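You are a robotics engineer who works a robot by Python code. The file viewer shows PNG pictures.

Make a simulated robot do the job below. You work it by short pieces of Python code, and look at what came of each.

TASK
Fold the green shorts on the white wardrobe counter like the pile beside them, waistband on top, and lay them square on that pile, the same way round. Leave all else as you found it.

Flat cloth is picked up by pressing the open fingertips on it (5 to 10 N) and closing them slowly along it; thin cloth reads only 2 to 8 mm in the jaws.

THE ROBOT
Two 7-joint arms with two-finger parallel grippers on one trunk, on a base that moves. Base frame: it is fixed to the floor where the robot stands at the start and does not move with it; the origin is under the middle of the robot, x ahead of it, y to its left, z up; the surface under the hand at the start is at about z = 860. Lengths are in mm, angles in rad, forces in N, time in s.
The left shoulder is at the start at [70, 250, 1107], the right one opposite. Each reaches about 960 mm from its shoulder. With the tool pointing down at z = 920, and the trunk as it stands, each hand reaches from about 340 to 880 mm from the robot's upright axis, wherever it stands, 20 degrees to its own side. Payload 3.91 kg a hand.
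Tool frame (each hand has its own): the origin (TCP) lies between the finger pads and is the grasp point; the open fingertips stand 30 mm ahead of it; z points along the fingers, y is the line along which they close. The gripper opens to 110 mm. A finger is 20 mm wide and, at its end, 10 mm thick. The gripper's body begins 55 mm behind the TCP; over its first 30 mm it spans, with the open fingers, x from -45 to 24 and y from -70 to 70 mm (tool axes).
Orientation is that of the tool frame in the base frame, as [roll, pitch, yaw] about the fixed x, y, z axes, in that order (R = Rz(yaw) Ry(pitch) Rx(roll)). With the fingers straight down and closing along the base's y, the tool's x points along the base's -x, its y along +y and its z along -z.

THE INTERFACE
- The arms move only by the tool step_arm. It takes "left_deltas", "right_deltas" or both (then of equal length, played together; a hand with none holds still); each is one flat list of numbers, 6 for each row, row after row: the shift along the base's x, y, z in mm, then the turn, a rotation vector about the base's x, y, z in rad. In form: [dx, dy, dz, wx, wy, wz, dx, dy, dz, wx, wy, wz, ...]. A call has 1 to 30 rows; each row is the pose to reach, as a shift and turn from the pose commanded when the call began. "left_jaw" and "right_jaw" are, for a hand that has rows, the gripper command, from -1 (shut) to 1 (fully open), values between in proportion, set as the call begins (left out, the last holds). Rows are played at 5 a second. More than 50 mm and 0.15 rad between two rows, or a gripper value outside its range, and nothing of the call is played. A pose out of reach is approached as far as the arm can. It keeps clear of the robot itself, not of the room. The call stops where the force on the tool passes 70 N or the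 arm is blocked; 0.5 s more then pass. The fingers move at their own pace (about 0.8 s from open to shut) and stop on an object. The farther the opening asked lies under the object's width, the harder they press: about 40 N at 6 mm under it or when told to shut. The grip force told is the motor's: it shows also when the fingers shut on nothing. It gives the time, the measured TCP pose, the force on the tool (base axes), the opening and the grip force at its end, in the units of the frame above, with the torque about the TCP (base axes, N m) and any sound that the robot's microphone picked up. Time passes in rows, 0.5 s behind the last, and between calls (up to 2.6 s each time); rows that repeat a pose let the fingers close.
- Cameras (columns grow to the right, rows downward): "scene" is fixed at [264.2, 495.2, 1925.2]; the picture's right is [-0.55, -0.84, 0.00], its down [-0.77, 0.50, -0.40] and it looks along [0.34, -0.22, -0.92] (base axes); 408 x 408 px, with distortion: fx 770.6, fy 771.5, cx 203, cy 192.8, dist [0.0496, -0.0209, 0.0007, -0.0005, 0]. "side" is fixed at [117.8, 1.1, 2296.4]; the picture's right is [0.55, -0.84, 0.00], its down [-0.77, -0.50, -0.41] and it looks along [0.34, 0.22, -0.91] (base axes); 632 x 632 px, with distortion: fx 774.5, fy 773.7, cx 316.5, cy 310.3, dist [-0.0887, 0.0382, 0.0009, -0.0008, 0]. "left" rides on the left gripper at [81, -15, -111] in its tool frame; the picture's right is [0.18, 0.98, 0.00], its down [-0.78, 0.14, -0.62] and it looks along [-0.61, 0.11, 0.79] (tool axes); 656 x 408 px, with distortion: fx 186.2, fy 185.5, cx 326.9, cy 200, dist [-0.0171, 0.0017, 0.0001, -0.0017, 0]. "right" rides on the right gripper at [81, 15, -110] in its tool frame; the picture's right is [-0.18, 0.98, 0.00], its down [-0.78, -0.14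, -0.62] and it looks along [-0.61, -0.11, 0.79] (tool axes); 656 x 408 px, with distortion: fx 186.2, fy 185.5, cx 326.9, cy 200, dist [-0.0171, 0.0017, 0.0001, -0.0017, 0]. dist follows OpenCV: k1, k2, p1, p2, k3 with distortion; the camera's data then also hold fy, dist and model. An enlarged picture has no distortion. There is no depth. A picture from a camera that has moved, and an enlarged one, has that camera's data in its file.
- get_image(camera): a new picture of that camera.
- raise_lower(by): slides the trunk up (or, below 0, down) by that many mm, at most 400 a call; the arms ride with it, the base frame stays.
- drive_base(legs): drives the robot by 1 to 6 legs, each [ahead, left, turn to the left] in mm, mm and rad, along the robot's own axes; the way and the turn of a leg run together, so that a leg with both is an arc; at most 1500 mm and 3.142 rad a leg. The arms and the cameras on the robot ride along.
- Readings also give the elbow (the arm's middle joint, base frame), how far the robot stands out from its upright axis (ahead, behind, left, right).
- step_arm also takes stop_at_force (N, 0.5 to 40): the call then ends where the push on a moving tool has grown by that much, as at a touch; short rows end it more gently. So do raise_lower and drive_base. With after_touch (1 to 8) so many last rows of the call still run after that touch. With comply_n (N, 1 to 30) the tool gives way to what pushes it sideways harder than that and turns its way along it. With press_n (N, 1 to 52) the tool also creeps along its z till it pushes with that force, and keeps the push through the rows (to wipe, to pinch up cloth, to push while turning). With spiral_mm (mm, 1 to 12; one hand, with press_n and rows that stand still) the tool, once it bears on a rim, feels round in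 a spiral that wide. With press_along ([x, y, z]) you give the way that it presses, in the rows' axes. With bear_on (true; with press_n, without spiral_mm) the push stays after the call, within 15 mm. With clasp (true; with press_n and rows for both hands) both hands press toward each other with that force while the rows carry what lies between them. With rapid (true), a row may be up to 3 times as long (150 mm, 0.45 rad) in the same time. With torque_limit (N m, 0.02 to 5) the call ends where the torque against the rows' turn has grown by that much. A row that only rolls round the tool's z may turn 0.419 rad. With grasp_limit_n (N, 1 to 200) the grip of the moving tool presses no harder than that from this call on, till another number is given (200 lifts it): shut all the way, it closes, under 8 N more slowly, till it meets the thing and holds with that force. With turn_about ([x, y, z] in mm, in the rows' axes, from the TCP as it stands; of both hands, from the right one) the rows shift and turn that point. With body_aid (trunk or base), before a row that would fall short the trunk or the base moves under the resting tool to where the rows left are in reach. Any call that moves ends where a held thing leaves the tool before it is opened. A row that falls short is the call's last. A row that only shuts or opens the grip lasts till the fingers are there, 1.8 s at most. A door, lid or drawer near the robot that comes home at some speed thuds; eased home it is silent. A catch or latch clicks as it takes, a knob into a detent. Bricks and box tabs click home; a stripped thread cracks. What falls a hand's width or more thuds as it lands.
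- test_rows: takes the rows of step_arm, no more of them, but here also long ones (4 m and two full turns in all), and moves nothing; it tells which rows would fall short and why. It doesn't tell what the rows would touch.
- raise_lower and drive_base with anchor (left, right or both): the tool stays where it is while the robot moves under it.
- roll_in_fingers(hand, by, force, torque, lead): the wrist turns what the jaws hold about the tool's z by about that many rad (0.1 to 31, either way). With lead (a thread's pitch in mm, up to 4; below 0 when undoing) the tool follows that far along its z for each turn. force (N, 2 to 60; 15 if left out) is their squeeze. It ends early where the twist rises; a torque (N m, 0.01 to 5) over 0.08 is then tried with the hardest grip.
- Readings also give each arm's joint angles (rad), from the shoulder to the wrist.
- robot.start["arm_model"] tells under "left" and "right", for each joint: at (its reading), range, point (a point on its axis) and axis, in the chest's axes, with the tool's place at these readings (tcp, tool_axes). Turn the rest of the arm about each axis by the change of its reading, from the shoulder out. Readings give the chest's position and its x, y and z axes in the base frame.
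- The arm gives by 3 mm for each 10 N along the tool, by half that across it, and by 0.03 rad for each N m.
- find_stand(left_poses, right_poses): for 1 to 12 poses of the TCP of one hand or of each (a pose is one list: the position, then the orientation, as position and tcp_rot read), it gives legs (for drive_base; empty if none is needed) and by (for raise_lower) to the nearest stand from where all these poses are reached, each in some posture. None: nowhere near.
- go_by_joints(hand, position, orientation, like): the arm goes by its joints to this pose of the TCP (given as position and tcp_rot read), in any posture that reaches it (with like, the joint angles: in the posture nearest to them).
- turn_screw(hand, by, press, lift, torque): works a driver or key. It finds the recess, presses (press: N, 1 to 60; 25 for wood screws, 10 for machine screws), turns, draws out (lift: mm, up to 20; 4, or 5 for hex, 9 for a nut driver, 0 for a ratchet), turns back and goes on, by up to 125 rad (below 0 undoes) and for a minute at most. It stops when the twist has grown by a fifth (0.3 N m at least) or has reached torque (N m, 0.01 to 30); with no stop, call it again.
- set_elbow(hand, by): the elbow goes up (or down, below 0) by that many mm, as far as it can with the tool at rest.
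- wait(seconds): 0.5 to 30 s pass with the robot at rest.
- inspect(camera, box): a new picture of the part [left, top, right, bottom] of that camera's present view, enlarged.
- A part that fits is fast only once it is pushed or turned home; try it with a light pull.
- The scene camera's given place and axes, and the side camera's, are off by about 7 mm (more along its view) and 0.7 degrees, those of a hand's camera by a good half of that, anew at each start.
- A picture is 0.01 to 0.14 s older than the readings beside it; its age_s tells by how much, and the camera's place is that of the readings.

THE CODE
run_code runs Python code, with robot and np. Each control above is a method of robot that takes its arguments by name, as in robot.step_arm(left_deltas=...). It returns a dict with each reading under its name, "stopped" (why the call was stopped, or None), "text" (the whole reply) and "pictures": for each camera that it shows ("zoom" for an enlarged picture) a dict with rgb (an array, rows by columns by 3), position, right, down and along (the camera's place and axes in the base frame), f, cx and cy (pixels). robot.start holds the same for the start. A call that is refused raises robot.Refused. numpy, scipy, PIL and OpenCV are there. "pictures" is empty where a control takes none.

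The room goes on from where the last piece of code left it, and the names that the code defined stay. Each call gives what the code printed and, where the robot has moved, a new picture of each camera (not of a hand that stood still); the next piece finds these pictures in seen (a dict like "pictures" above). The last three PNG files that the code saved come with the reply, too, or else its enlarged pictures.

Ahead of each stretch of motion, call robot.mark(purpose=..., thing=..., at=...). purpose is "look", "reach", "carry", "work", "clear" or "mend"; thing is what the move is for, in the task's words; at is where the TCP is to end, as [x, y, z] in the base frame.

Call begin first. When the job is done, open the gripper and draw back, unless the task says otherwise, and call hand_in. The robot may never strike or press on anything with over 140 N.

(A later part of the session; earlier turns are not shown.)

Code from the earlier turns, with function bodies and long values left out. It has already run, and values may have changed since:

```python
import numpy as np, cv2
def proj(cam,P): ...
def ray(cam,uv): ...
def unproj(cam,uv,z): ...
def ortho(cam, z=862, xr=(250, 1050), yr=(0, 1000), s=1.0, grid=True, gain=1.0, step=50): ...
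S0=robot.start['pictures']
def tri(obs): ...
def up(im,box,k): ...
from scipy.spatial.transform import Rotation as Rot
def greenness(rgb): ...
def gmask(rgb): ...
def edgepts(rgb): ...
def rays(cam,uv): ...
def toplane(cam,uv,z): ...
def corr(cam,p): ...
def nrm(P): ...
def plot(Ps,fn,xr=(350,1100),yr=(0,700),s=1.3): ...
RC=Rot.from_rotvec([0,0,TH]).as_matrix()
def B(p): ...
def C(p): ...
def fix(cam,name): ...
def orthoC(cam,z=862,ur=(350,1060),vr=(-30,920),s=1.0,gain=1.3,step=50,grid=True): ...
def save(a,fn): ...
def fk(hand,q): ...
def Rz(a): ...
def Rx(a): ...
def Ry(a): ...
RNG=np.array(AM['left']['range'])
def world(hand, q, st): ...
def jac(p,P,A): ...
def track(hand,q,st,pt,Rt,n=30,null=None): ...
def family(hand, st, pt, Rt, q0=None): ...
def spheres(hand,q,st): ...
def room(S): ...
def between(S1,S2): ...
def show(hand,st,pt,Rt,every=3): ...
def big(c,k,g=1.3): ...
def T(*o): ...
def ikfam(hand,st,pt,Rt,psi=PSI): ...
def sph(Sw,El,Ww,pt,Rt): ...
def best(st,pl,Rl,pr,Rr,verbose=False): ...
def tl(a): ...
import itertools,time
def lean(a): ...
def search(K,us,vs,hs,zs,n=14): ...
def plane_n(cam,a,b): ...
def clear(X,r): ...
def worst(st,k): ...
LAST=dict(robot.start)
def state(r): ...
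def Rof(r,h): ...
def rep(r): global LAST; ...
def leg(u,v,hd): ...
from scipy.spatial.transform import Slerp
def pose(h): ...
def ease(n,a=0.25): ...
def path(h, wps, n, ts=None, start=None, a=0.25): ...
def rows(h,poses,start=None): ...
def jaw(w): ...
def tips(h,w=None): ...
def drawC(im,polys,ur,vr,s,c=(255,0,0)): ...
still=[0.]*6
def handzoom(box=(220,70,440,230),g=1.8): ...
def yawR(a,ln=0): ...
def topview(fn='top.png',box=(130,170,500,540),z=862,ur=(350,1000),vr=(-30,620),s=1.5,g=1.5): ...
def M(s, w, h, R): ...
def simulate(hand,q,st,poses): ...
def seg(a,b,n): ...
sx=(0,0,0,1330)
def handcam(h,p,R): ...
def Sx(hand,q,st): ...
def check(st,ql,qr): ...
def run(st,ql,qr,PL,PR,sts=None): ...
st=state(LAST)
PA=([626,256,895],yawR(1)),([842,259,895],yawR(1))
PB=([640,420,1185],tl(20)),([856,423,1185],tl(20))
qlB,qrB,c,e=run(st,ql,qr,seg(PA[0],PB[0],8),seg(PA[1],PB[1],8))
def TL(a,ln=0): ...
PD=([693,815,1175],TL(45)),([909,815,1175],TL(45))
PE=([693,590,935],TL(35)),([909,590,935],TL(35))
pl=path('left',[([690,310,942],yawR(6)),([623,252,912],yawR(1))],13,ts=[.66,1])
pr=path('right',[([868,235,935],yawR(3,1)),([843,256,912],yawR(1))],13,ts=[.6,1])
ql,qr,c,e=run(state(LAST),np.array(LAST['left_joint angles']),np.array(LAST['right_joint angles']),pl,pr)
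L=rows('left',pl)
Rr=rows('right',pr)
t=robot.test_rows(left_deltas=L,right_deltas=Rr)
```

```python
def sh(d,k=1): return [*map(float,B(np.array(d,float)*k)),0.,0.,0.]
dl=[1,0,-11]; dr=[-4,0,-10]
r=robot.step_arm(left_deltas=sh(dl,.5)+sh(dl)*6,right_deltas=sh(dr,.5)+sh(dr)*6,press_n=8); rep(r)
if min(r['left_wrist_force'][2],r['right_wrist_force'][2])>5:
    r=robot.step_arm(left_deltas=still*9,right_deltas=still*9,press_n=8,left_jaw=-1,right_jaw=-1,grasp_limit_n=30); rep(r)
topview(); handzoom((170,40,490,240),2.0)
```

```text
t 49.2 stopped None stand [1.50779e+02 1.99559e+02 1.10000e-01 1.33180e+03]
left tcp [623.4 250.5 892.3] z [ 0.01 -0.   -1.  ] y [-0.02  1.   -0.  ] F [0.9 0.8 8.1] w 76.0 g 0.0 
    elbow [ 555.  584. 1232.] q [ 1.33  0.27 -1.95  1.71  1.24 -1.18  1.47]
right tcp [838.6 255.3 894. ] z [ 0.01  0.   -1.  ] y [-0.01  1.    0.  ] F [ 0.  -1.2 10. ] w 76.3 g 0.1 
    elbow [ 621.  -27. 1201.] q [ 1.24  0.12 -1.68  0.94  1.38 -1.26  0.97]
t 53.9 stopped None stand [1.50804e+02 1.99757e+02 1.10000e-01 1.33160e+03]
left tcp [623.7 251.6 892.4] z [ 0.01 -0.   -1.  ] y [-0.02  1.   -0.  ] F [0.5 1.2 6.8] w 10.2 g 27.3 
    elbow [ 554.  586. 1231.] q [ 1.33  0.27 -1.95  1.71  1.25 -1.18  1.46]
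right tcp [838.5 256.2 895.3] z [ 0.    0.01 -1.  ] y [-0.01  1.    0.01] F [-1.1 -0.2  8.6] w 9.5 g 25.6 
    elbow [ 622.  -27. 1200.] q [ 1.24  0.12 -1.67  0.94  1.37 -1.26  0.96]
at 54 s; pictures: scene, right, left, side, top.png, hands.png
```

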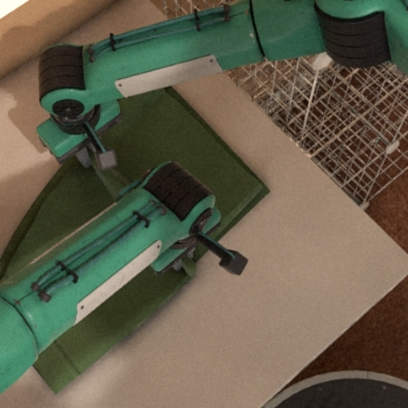

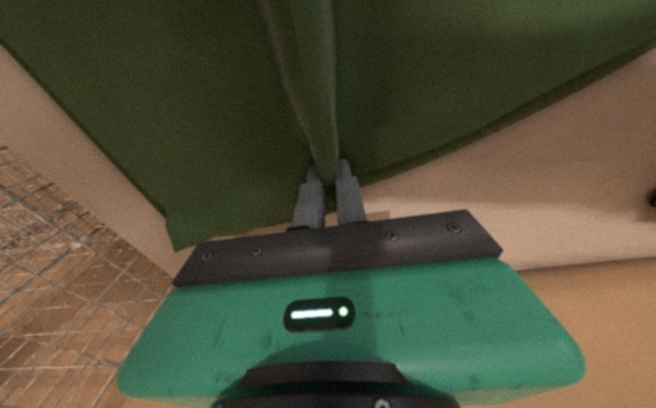

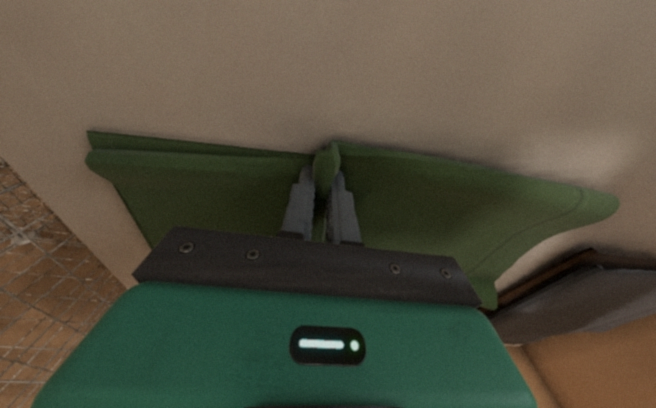

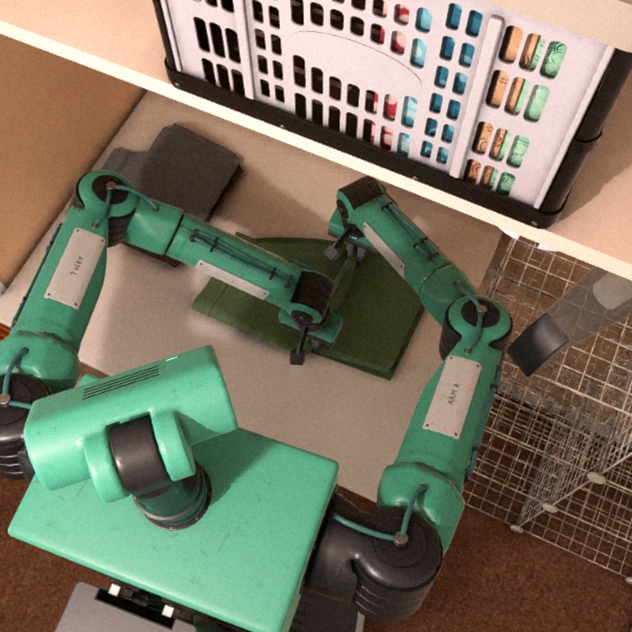

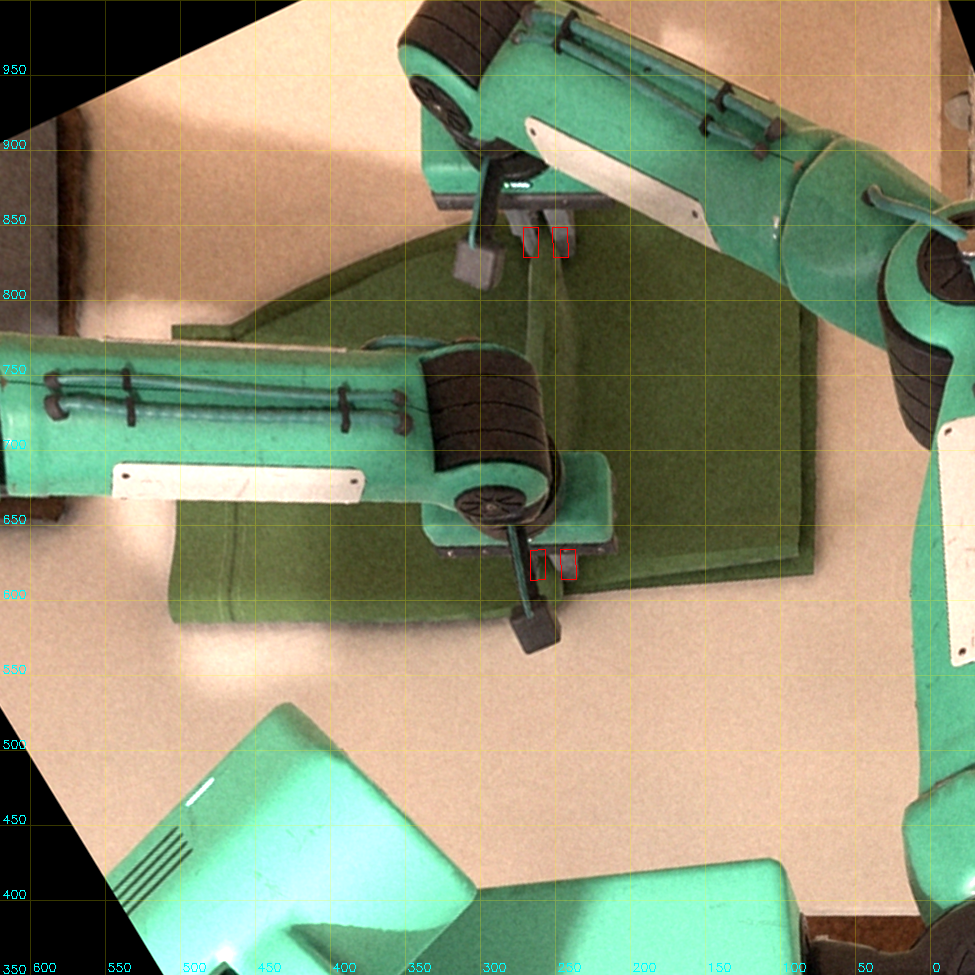

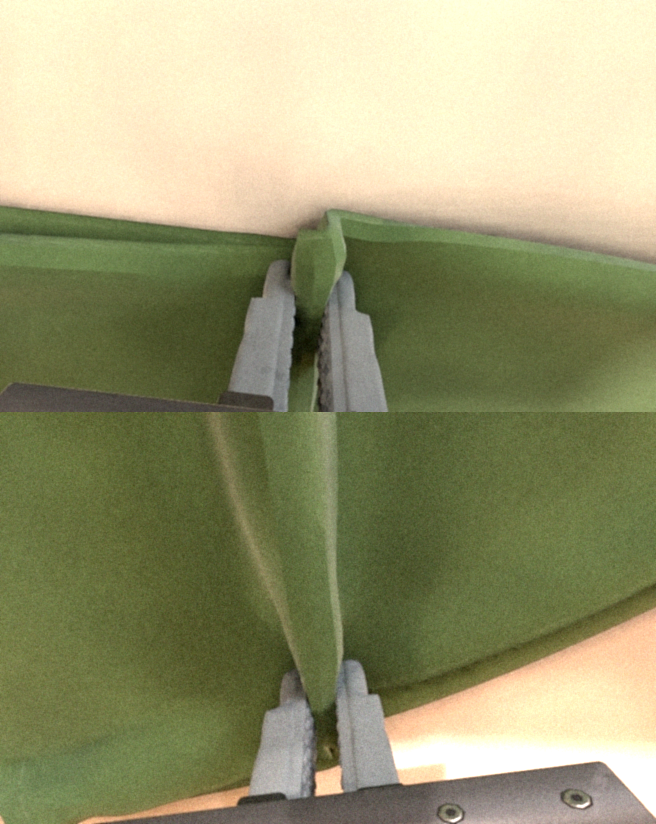

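```python
pl0,_=pose('left'); pr0,_=pose('right'); DU=pr0[0]-pl0[0]-2; print(DU)
def TLy(a,y=0.): return Rz(np.radians(y))@tl(a)
wl=[([626,258,1030],TLy(0,1)),([632,290,1140],TLy(4,1)),([645,420,1188],TLy(20,1))]
wr=[(np.array(p)+[DU,4,2.5],R) for p,R in wl]
pl=path('left',wl,22,ts=[.33,.63,1],a=.2); pr=path('right',wr,22,ts=[.33,.63,1],a=.2)
st=state(LAST)
ql,qr,c,e=run(st,np.array(LAST['left_joint angles']),np.array(LAST['right_joint angles']),pl,pr); print(np.round(c),e)
for s2 in[(175,275,np.radians(41),1331),(180,270,np.radians(42),1331),(165,285,np.radians(41),1331)]:
    n=6; sts=[tuple(np.array(st)+(np.array(s2)-np.array(st))*t) for t in np.arange(1,n+1)/n]
    a,b,c1,e1=run(st,ql,qr,[pl[-1]]*n,[pr[-1]]*n,sts)
    PD=([692,815,1175],TL(45)),([905,815,1177],TL(45)); PE=([692,590,935],TL(35)),([905,590,937],TL(35))
    a,b,c2,e2=run(s2,a,b,seg(pl[-1],PD[0],6),seg(pr[-1],PD[1],6)); a,b,c3,e3=run(s2,a,b,seg(PD[0],PE[0],6),seg(PD[1],PE[1],6))
    print(s2,np.round(c1),np.round(c2),np.round(c3),round(max(e1,e2,e3)))
L=rows('left',pl); Rr=rows('right',pr)
t=robot.test_rows(left_deltas=L,right_deltas=Rr); print(t['text'])
if t['text'].startswith('every'):
    robot.mark(purpose='carry',thing='green shorts',at=B([692,590,935]).tolist())
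    r=robot.step_arm(left_deltas=L,right_deltas=Rr); rep(r)
    z5=robot.inspect(camera='side',box=[130,100,430,400])['pictures']['zoom']; save(big(z5,1.6,1.8),'c.png'); handzoom((130,0,530,240),2.0)
```

```text
212.73174062050543
[128. 175.  75.  58.  59.  27.  27.] 0.39079073270071435
(175, 275, np.float64(0.7155849933176751), 1331) [132. 367. 189. 147.  59.  12.  50.] [ 49. 341. 200. 178.  59.  21.  26.] [ 58. 174. 154. 194.  59.  15.  49.] 0
(180, 270, np.float64(0.7330382858376184), 1331) [133. 368. 189. 146.  59.  12.  50.] [ 54. 341. 200. 178.  59.  21.  31.] [ 62. 175. 152. 193.  59.  15.  52.] 0
(165, 285, np.float64(0.7155849933176751), 1331) [133. 367. 189. 149.  59.   8.  50.] [ 49. 341. 201. 180.  59.  17.  26.] [ 59. 175. 158. 199.  59.  11.  49.] 0
every row is in reach
t 59.4 stopped None stand [1.52992e+02 2.01090e+02 1.10000e-01 1.33000e+03]
left tcp [ 645.   419.9 1184.5] z [-0.01  0.34 -0.94] y [-0.02  0.94  0.34] F [ 0.   0.2 -1.4] w 9.8 g 25.6 
    elbow [ 500.  692. 1417.] q [ 1.84  0.57 -1.79  1.95  1.64 -1.75  1.25]
right tcp [ 857.7  425.4 1186.3] z [-0.    0.33 -0.94] y [-0.02  0.94  0.33] F [-0.5 -0.  -0.8] w 8.8 g 27.8 
    elbow [ 630.   66. 1328.] q [ 1.56 -0.12 -1.38  0.76  1.61 -1.41  0.95]
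at 60 s; pictures: scene, right, left, side, c.png, hands.png
```

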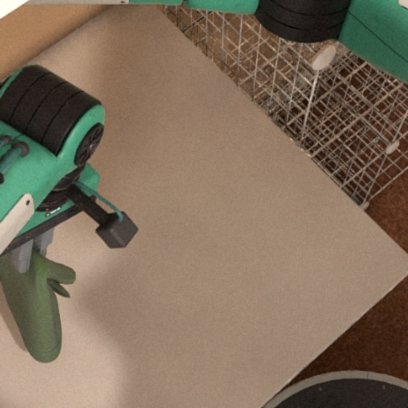

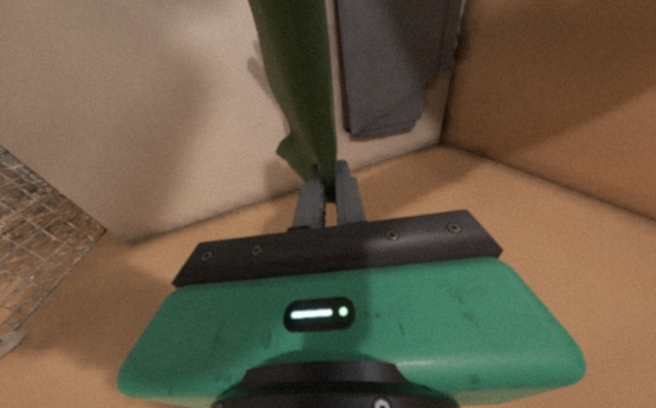

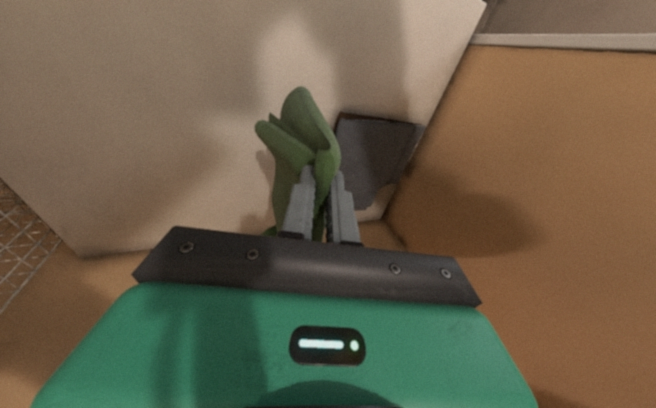

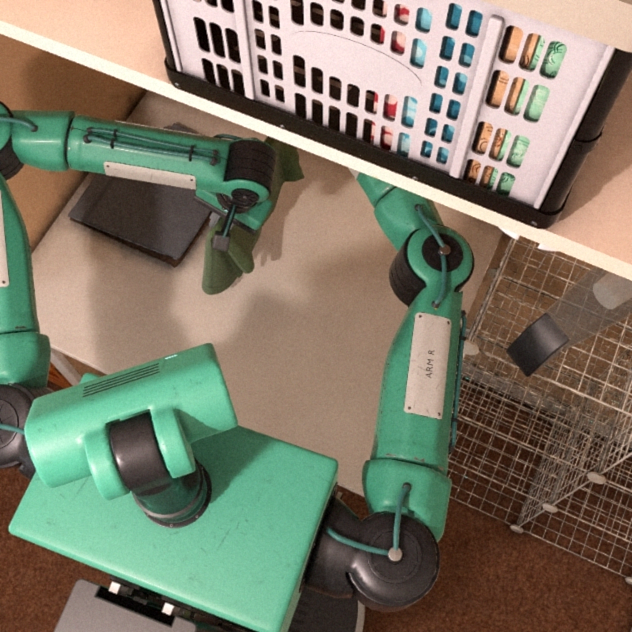

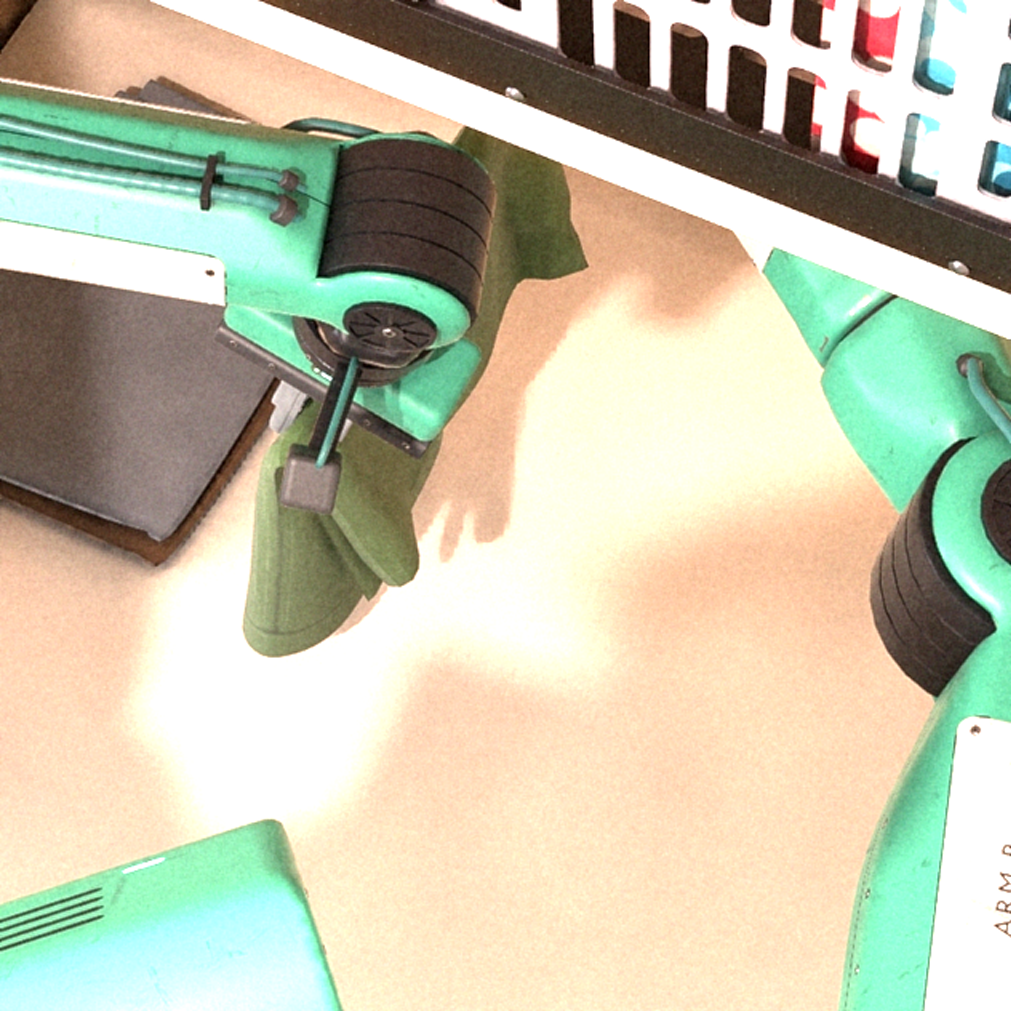

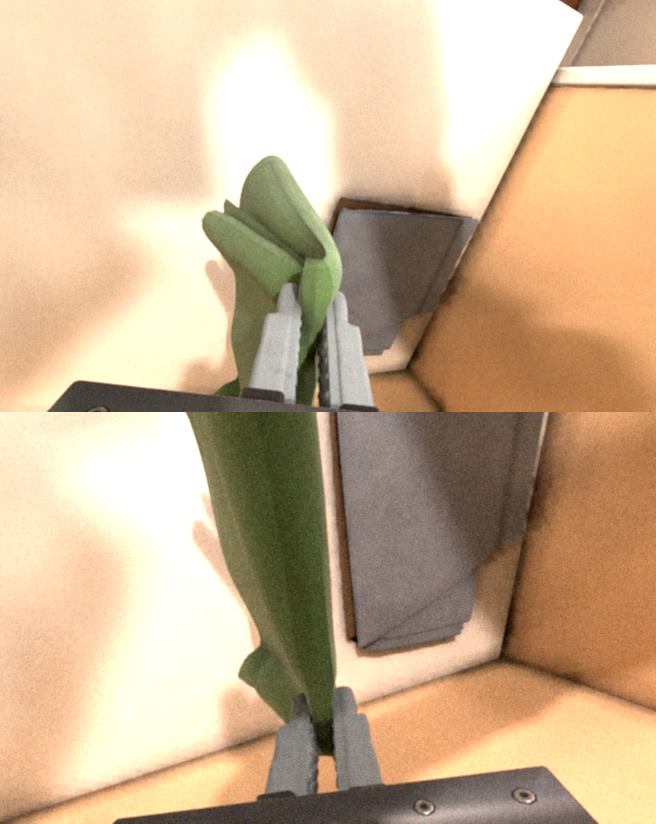

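```python
zl=fix(robot.inspect(camera='left',box=[230,70,390,245])['pictures']['zoom'],'left')
zs_=fix(robot.inspect(camera='scene',box=[0,230,140,370])['pictures']['zoom'],'scene')
zd=fix(robot.inspect(camera='side',box=[170,130,340,300])['pictures']['zoom'],'side')
zr=fix(robot.inspect(camera='right',box=[230,0,390,220])['pictures']['zoom'],'right')
save(np.vstack([big(zl,1.5,2),big(zr,1.5,2.6)]),'a.png'); save(big(zs_,2,1.8),'b.png'); save(big(zd,1.5,1.8),'c.png')
print(zl['rgb'].shape,zr['rgb'].shape)
```

```text
(412, 656, 3) (412, 656, 3)
at 61 s; pictures: a.png, b.png, c.png
```

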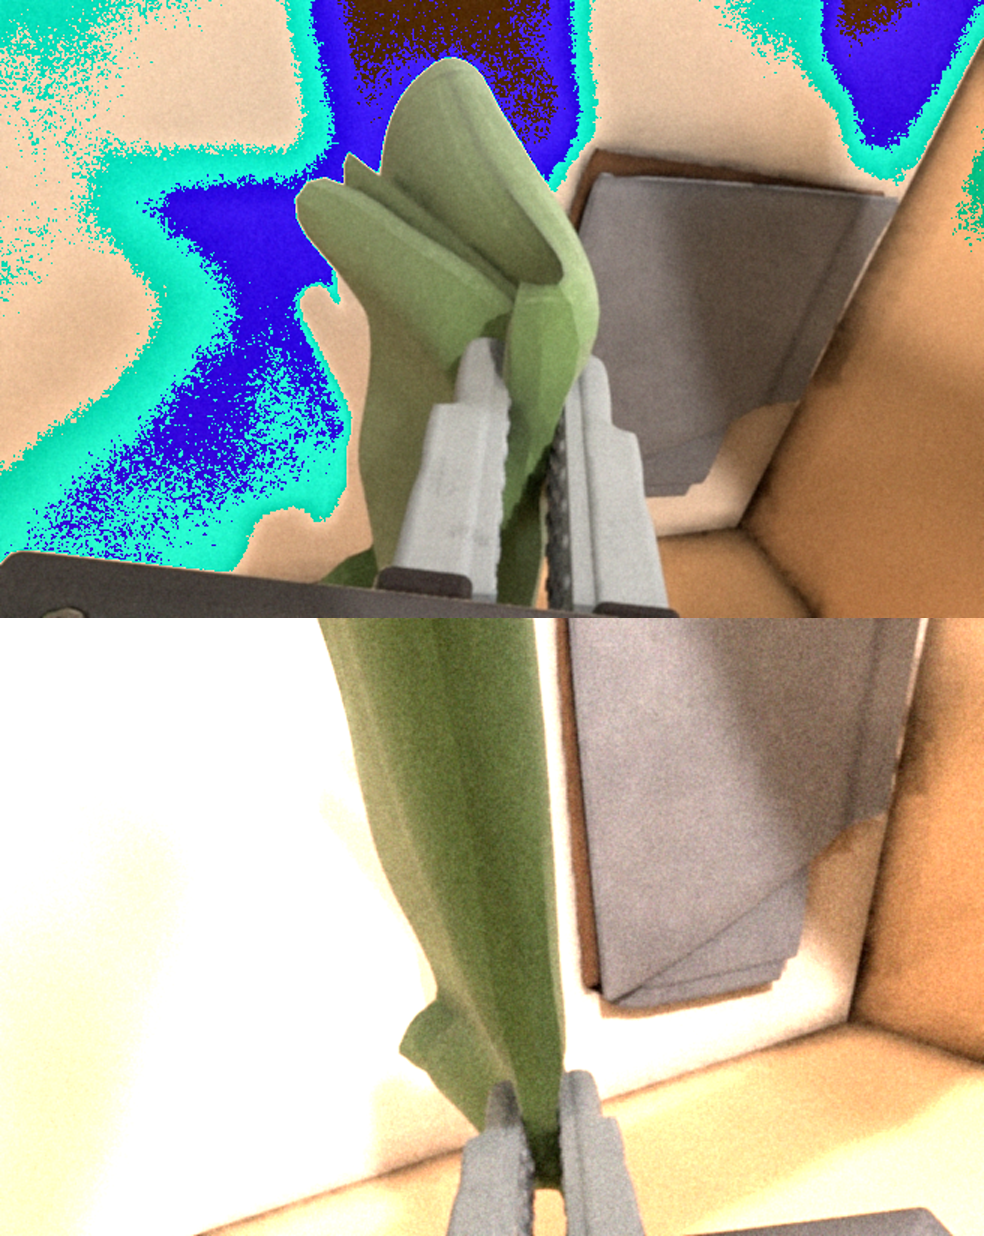

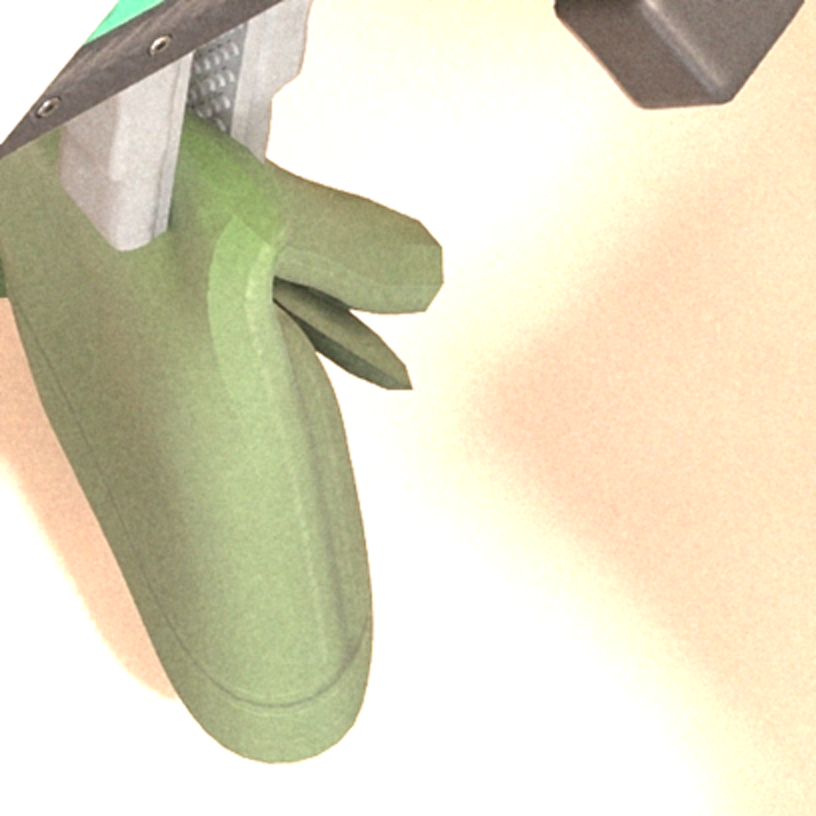

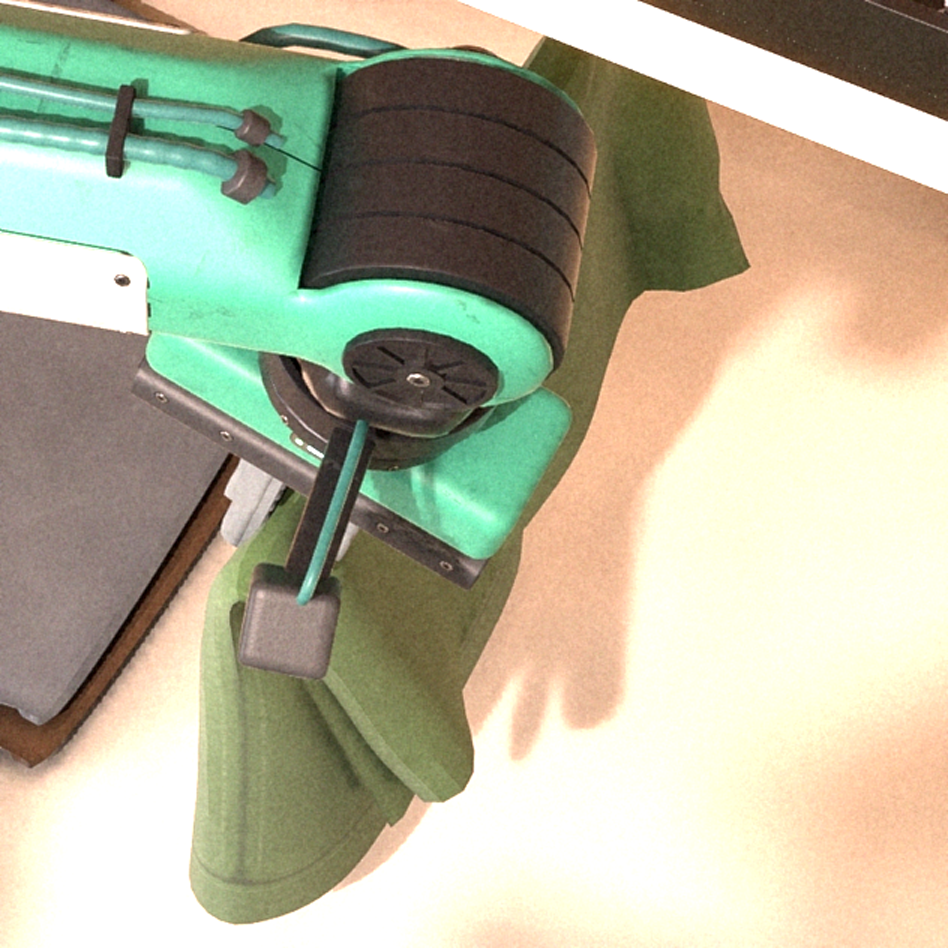

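```python
def big(c,k,g=1.3): return cv2.resize(np.clip(c['rgb'].astype(float)*g,0,255).astype(np.uint8),None,fx=k,fy=k,interpolation=cv2.INTER_CUBIC)
for n,o in [('waist near',((zl,(450,58),1.5),(zs_,(305,758),2),(zd,(228,920),1.5))),
 ('inner leg hem',((zl,(348,153),1.5),(zs_,(412,388),2),(zd,(390,825),1.5))),
 ('outer leg hem',((zl,(312,182),1.5),(zs_,(432,305),2),(zd,(440,802),1.5))),
 ('far hem corner',((zr,(402,1050-618),1.5),(zd,(748,266),1.5))),
 ('crotch',((zl,(560,283),1.5),(zs_,(272,280),2)))]:
    print(n,*T(*o))
for p in[(372,620),(180,695)]: print(np.round(C(unproj(zs_,np.array(p)/2,915))))
print(pose('left')[0]+30*pose('left')[1][:,2],pose('right')[0]+30*pose('right')[1][:,2])
# the pile as the hand cameras see it
zl2=fix(robot.inspect(camera='left',box=[320,90,450,230])['pictures']['zoom'],'left'); zr2=fix(robot.inspect(camera='right',box=[320,0,480,160])['pictures']['zoom'],'right')
save(np.hstack([orthoC(zl2,884,(620,1000),(530,900),1.8,2.0,20),orthoC(zr2,884,(620,1000),(530,900),1.8,2.0,20)]),'a.png')
```

```text
waist near [614. 474. 893.] [array([2. , 6.3]), array([ 7.3, -1.7]), array([-4.2,  3.5])]
inner leg hem [641. 411. 979.] [array([-0.1,  1.2]), array([ 0.6, -0. ]), array([-1. ,  0.9])]
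outer leg hem [652. 396. 988.] [array([1.2, 1.2]), array([-0.1, -3. ]), array([-1.5,  3.1])]
far hem corner [ 885.  394. 1000.] [array([-0.5,  1.8]), array([-2.5,  1.6])]
crotch [ 610.  427. 1170.] [array([ 0.6, -3.3]), array([-1.4, -2.3])]
[625. 447. 915.]
[639. 490. 915.]
[ 644.5947095   430.19028502 1156.30506004] [ 857.56521169  435.38499961 1158.02335082]
at 61 s; pictures: a.png
```

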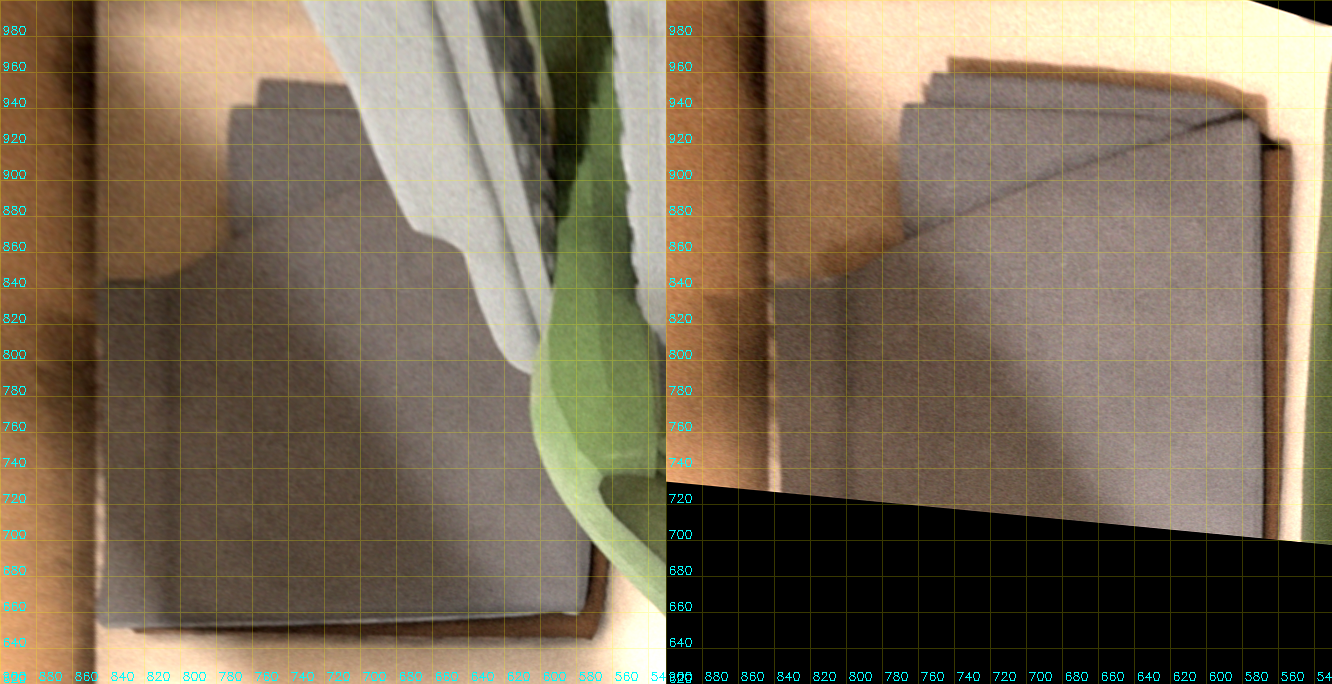

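```python
print(leg(175,275,np.radians(41)))
r=robot.drive_base(legs=[leg(175,275,np.radians(41))],anchor='both'); rep(r)
def TP(u,v,z,a,y=0.7):   # poses of both hands for left fingertips at (u,v,z), tipped by a degrees
    R=TLy(a,y); p=np.array([u,v,z],float)-30*R[:,2]
    return (p,R),(p+Rz(np.radians(y))@[213,0,0]+[0,0,1.8],R)
def both(W,n,ts=None,a=.25,go=True,**kw):
    pl=path('left',[w[0] for w in W],n,ts=ts,a=a); pr=path('right',[w[1] for w in W],n,ts=ts,a=a)
    ql,qr,c,e=run(state(LAST),np.array(LAST['left_joint angles']),np.array(LAST['right_joint angles']),pl,pr); print('wall ctr rack obj between jl jr',np.round(c),round(e,1))
    L=rows('left',pl); Rr=rows('right',pr); t=robot.test_rows(left_deltas=L,right_deltas=Rr); print(t['text'])
    if go and t['text'].startswith('every') and c[0]>15 and e<3:
        r=robot.step_arm(left_deltas=L,right_deltas=Rr,**kw); rep(r); return r
if LAST['stopped'] is None:
    both([TP(680,690,1168,34),TP(689,800,1160,42)],22,ts=[.66,1],a=.35)
    handzoom((170,20,490,240),1.8)
```

```text
[58.21337936752116, 60.301797873337065, 0.6059940287132611]
t 67.3 stopped None stand [1.81270e+02 2.77819e+02 7.15000e-01 1.33080e+03]
left tcp [ 645.7  417.9 1184.3] z [-0.01  0.34 -0.94] y [-0.01  0.94  0.34] F [ 0.2 -0.3 -1.4] w 9.8 g 25.3 
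    elbow [ 430.  652. 1416.] q [ 1.8  -0.29 -1.68  1.47  1.63 -1.72  1.03]
right tcp [ 858.5  422.6 1186.2] z [-0.01  0.33 -0.94] y [-0.02  0.94  0.33] F [-0.5 -0.1 -1.1] w 8.8 g 28.2 
    elbow [ 770.    2. 1310.] q [ 1.44  1.1  -1.3   1.79  1.61 -1.4   1.38]
wall ctr rack obj between jl jr [ 47. 344. 192. 145.  59.  12.  51.] 0.4
every row is in reach
t 72.8 stopped None stand [1.81069e+02 2.80970e+02 7.15000e-01 1.33080e+03]
left tcp [ 687.8  781.7 1182.5] z [-0.01  0.67 -0.74] y [-0.01  0.74  0.67] F [ 0.2 -0.6 -1.1] w 8.9 g 27.6 
    elbow [ 349.  775. 1429.] q [ 1.84  0.08 -1.99  1.31  1.28 -1.61  0.51]
right tcp [ 901.2  784.1 1183.8] z [-0.01  0.67 -0.74] y [-0.01  0.74  0.67] F [-0.6 -0.  -1.2] w 8.5 g 28.0 
    elbow [ 745.  318. 1287.] q [ 1.44  0.28 -1.22  0.8   1.57 -1.03  1.12]
at 73 s; pictures: scene, right, left, side, hands.png
```

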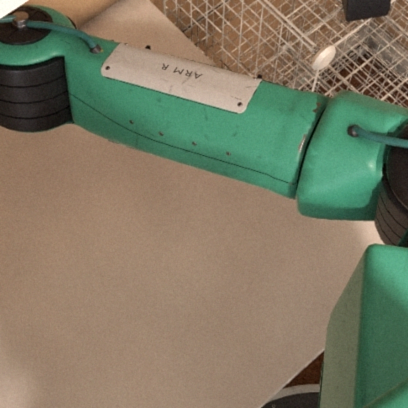

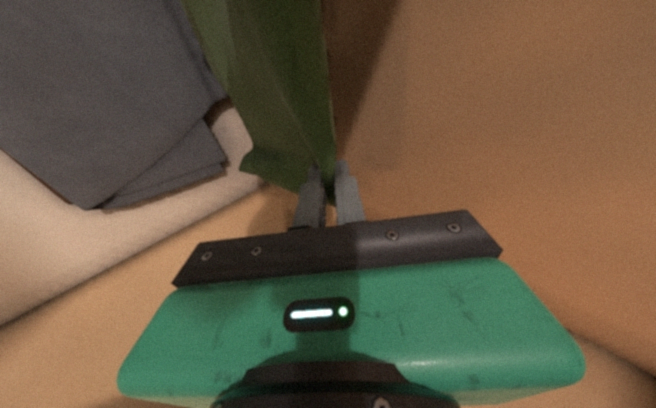

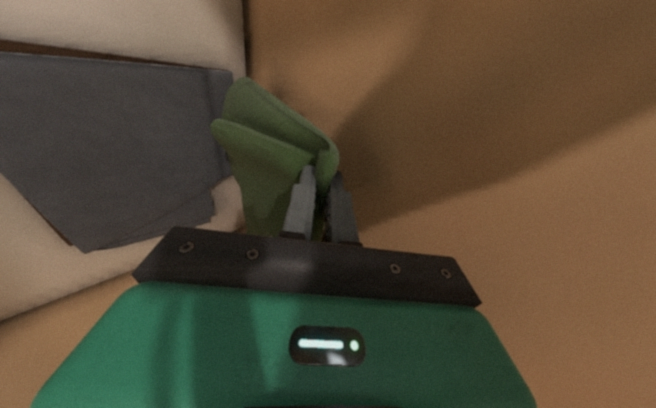

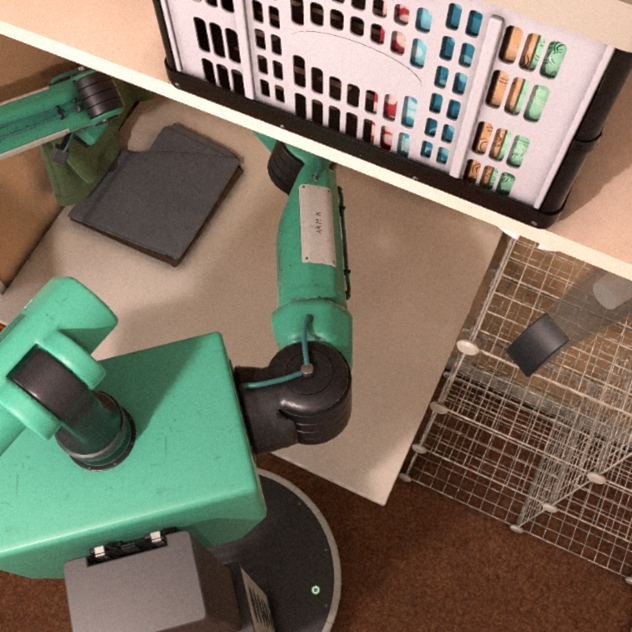

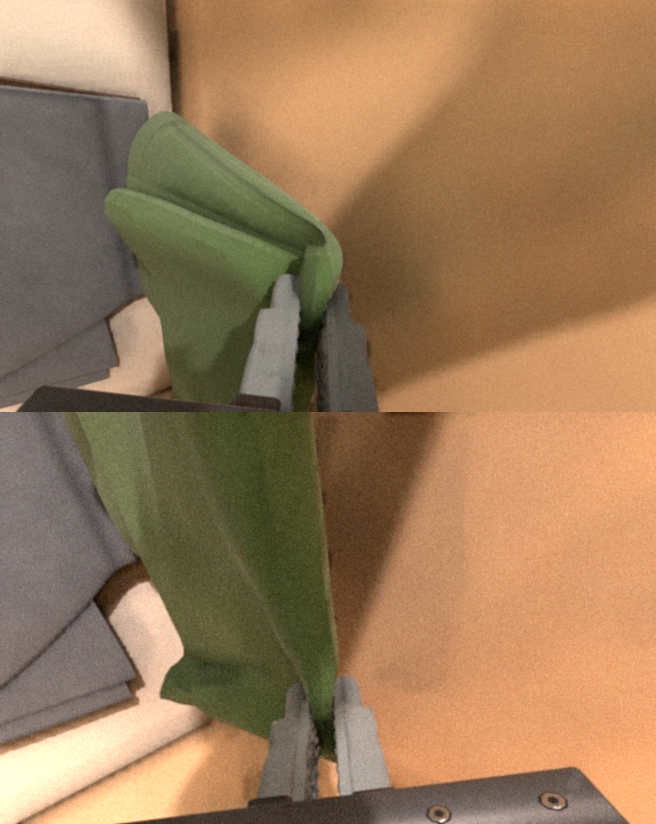

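```python
def look(sbox=(0,70,260,280),lbox=(150,40,370,240),rbox=(130,0,370,220)):
    global zd,zl,zr
    zd=fix(robot.inspect(camera='side',box=list(sbox))['pictures']['zoom'],'side')
    zl=fix(robot.inspect(camera='left',box=list(lbox))['pictures']['zoom'],'left')
    zr=fix(robot.inspect(camera='right',box=list(rbox))['pictures']['zoom'],'right')
    save(big(zd,2,2.0),'side.png'); save(big(zl,2,2.0),'left.png'); save(big(zr,2,2.2),'right.png')
look((20,90,190,260))
```

```text
at 74 s; pictures: side.png, left.png, right.png
```

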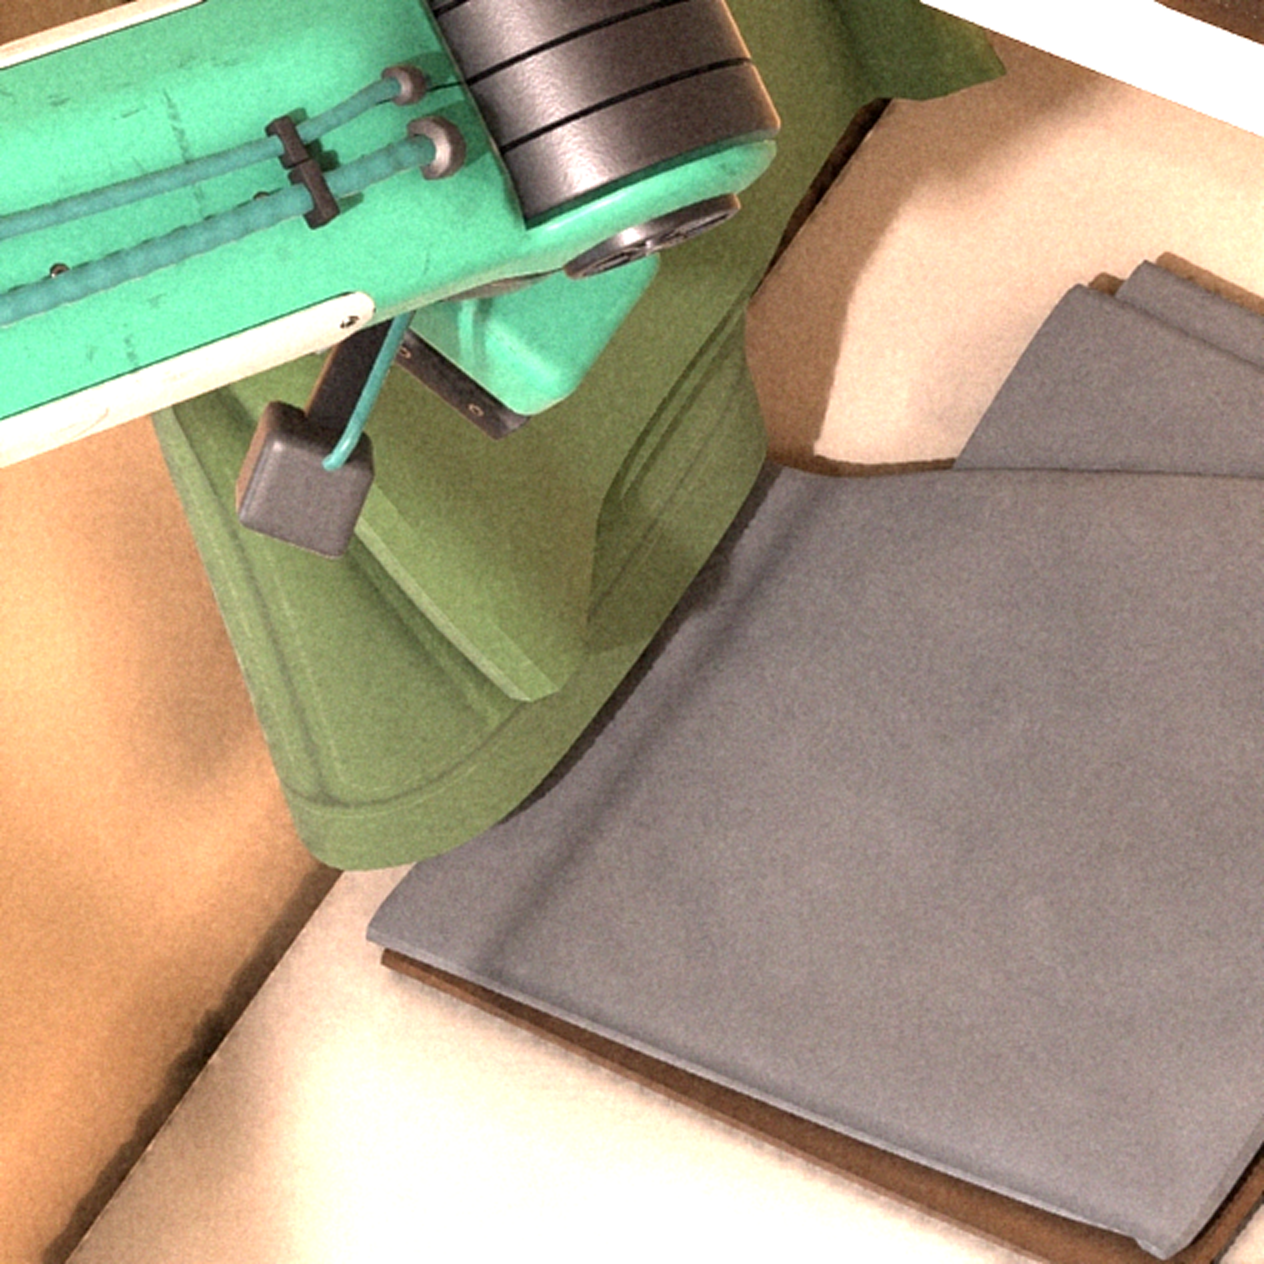

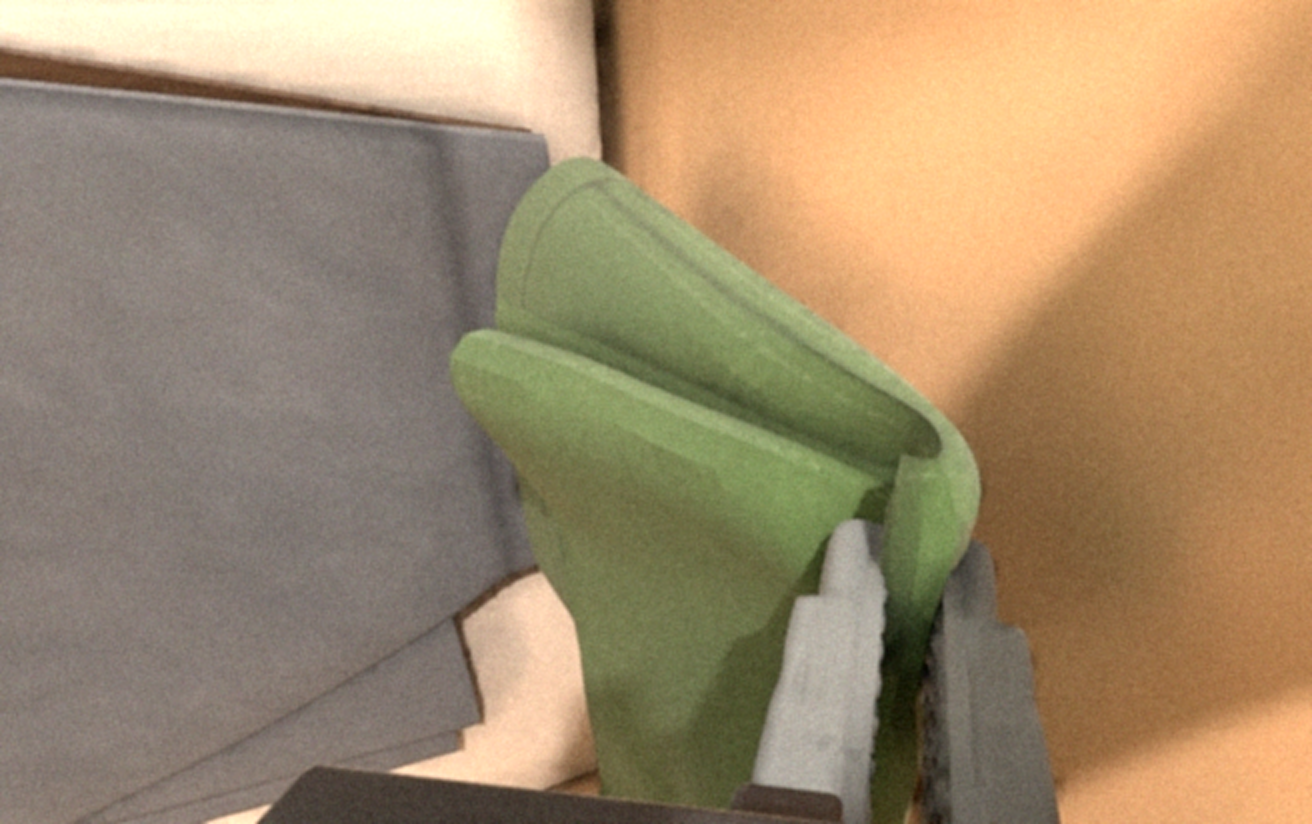

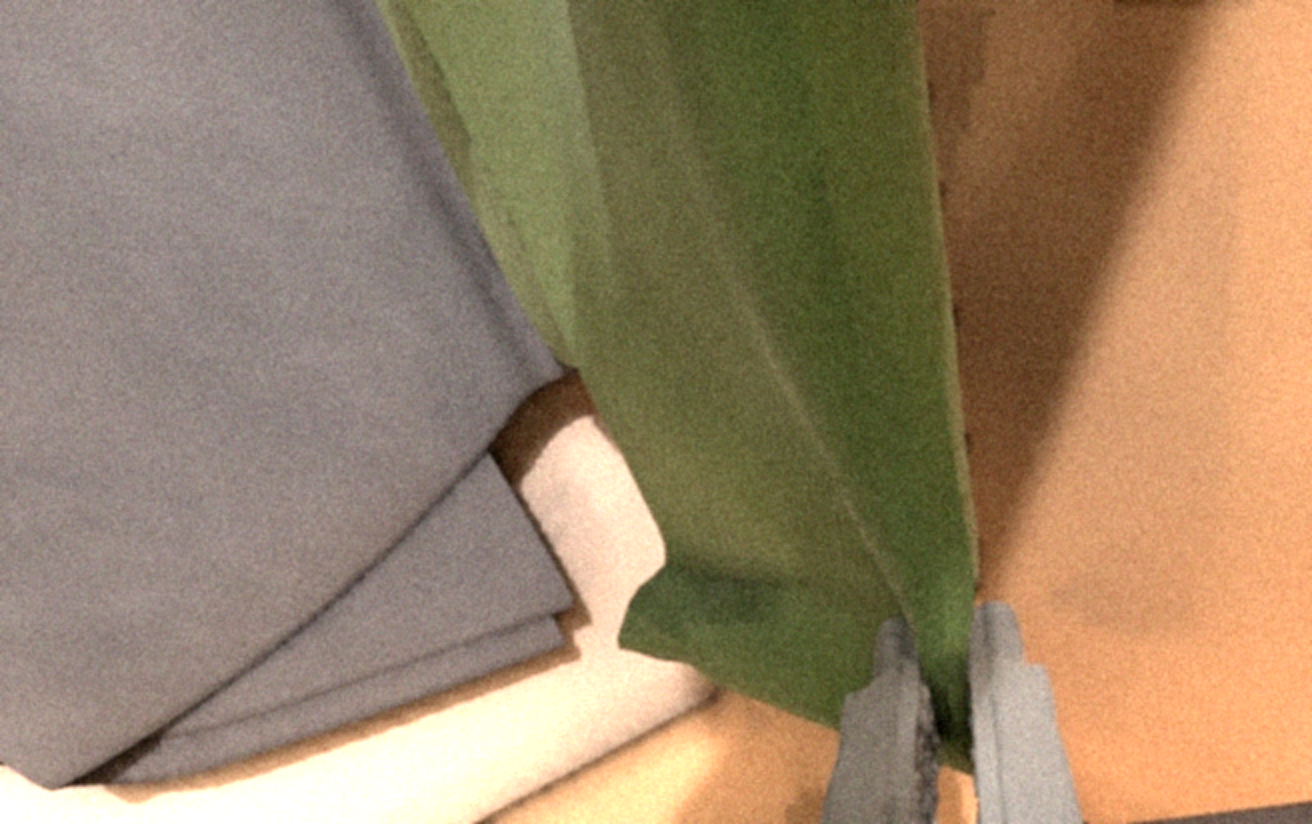

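```python
for n,o in [('waist near (seam line)',((zl,(603,181),2),(zd,(335,806),2))),('waist near edge',((zl,(592,157),2),(zd,(350,868),2))),
 ('outer leg hem',((zl,(478,332),2),(zd,(530,700),2))),('far hem corner',((zr,(620,645),2),(zd,(1005,72),2))),
 ('far waist corner',((zr,(565,365),2),(zd,(767,452),2))),
 ('grey near-left',((zl,(543,135),2),(zd,(368,932),2))),('grey far-left',((zr,(567,375),2),(zd,(778,466),2))),('grey hem',((zr,(572,606),2),(zd,(1080,285),2),(zl,(482,720),2)))]:
    print(n,*T(*o))
for z in(900,915): print(z,[np.round(C(unproj(zd,np.array(p)/2,z)))[:2] for p in[(315,855),(350,868),(450,848),(550,775),(650,640),(720,540),(767,452)]])
print([np.round(C(unproj(zd,np.array(p)/2,860))) for p in[(340,872),(70,1260)]],[np.round(C(unproj(zl,np.array(p)/2,860))) for p in[(597,10),(602,150)]])
```

```text
waist near (seam line) [652. 827. 966.] [array([-2.5,  1.8]), array([-3.9,  0.3])]
waist near edge [652. 840. 924.] [array([-4.5,  3. ]), array([-7.4,  0.3])]
outer leg hem [ 688.  772. 1003.] [array([-0.4,  3.1]), array([-2.3,  2.3])]
far hem corner [ 923.  759. 1013.] [array([-0. ,  2.1]), array([-2.2,  1.6])]
far waist corner [838. 812. 908.] [array([ 0.9, -1.4]), array([ 2.6, -0.1])]
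grey near-left [648. 836. 898.] [array([-0.3,  0.3]), array([-0.5,  0.1])]
grey far-left [842. 815. 894.] [array([ 0.9, -1.4]), array([ 2.7, -0.1])]
grey hem [944. 773. 880.] [array([ 3.6, -0.8]), array([-0.3,  5.4]), array([-1.8,  2.8])]
900 [array([663., 863.]), array([664., 851.]), array([682., 828.]), array([716., 815.]), array([769., 814.]), array([808., 814.]), array([841., 818.])]
915 [array([657., 853.]), array([658., 842.]), array([676., 819.]), array([709., 807.]), array([762., 805.]), array([801., 805.]), array([834., 809.])]
[array([677., 878., 860.]), array([532., 876., 860.])] [array([607., 877., 860.]), array([655., 875., 860.])]
at 74 s; pictures: none, as the robot has not moved
```

```python
both([TP(689,832,1156,44),TP(689,842,1138,45)],7,ts=[.6,1],a=.35)
look((20,90,190,260))
```

```text
wall ctr rack obj between jl jr [ 37. 338. 301. 327.  59.  41.  29.] 0.4
every row is in reach
t 75.8 stopped None stand [1.80995e+02 2.81181e+02 7.15000e-01 1.33090e+03]
left tcp [ 689.   820.8 1158.9] z [-0.01  0.71 -0.71] y [-0.01  0.71  0.71] F [ 0.1 -0.5 -1.3] w 8.8 g 28.5 
    elbow [ 347.  781. 1417.] q [ 1.81  0.09 -2.05  1.27  1.23 -1.55  0.49]
right tcp [ 901.9  823.8 1161.5] z [-0.    0.71 -0.71] y [-0.01  0.71  0.71] F [-0.7  0.1 -0.9] w 8.5 g 28.1 
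    elbow [ 717.  362. 1280.] q [ 1.42  0.15 -1.18  0.59  1.58 -0.95  0.99]
at 76 s; pictures: scene, right, left, side, side.png, left.png, right.png
```

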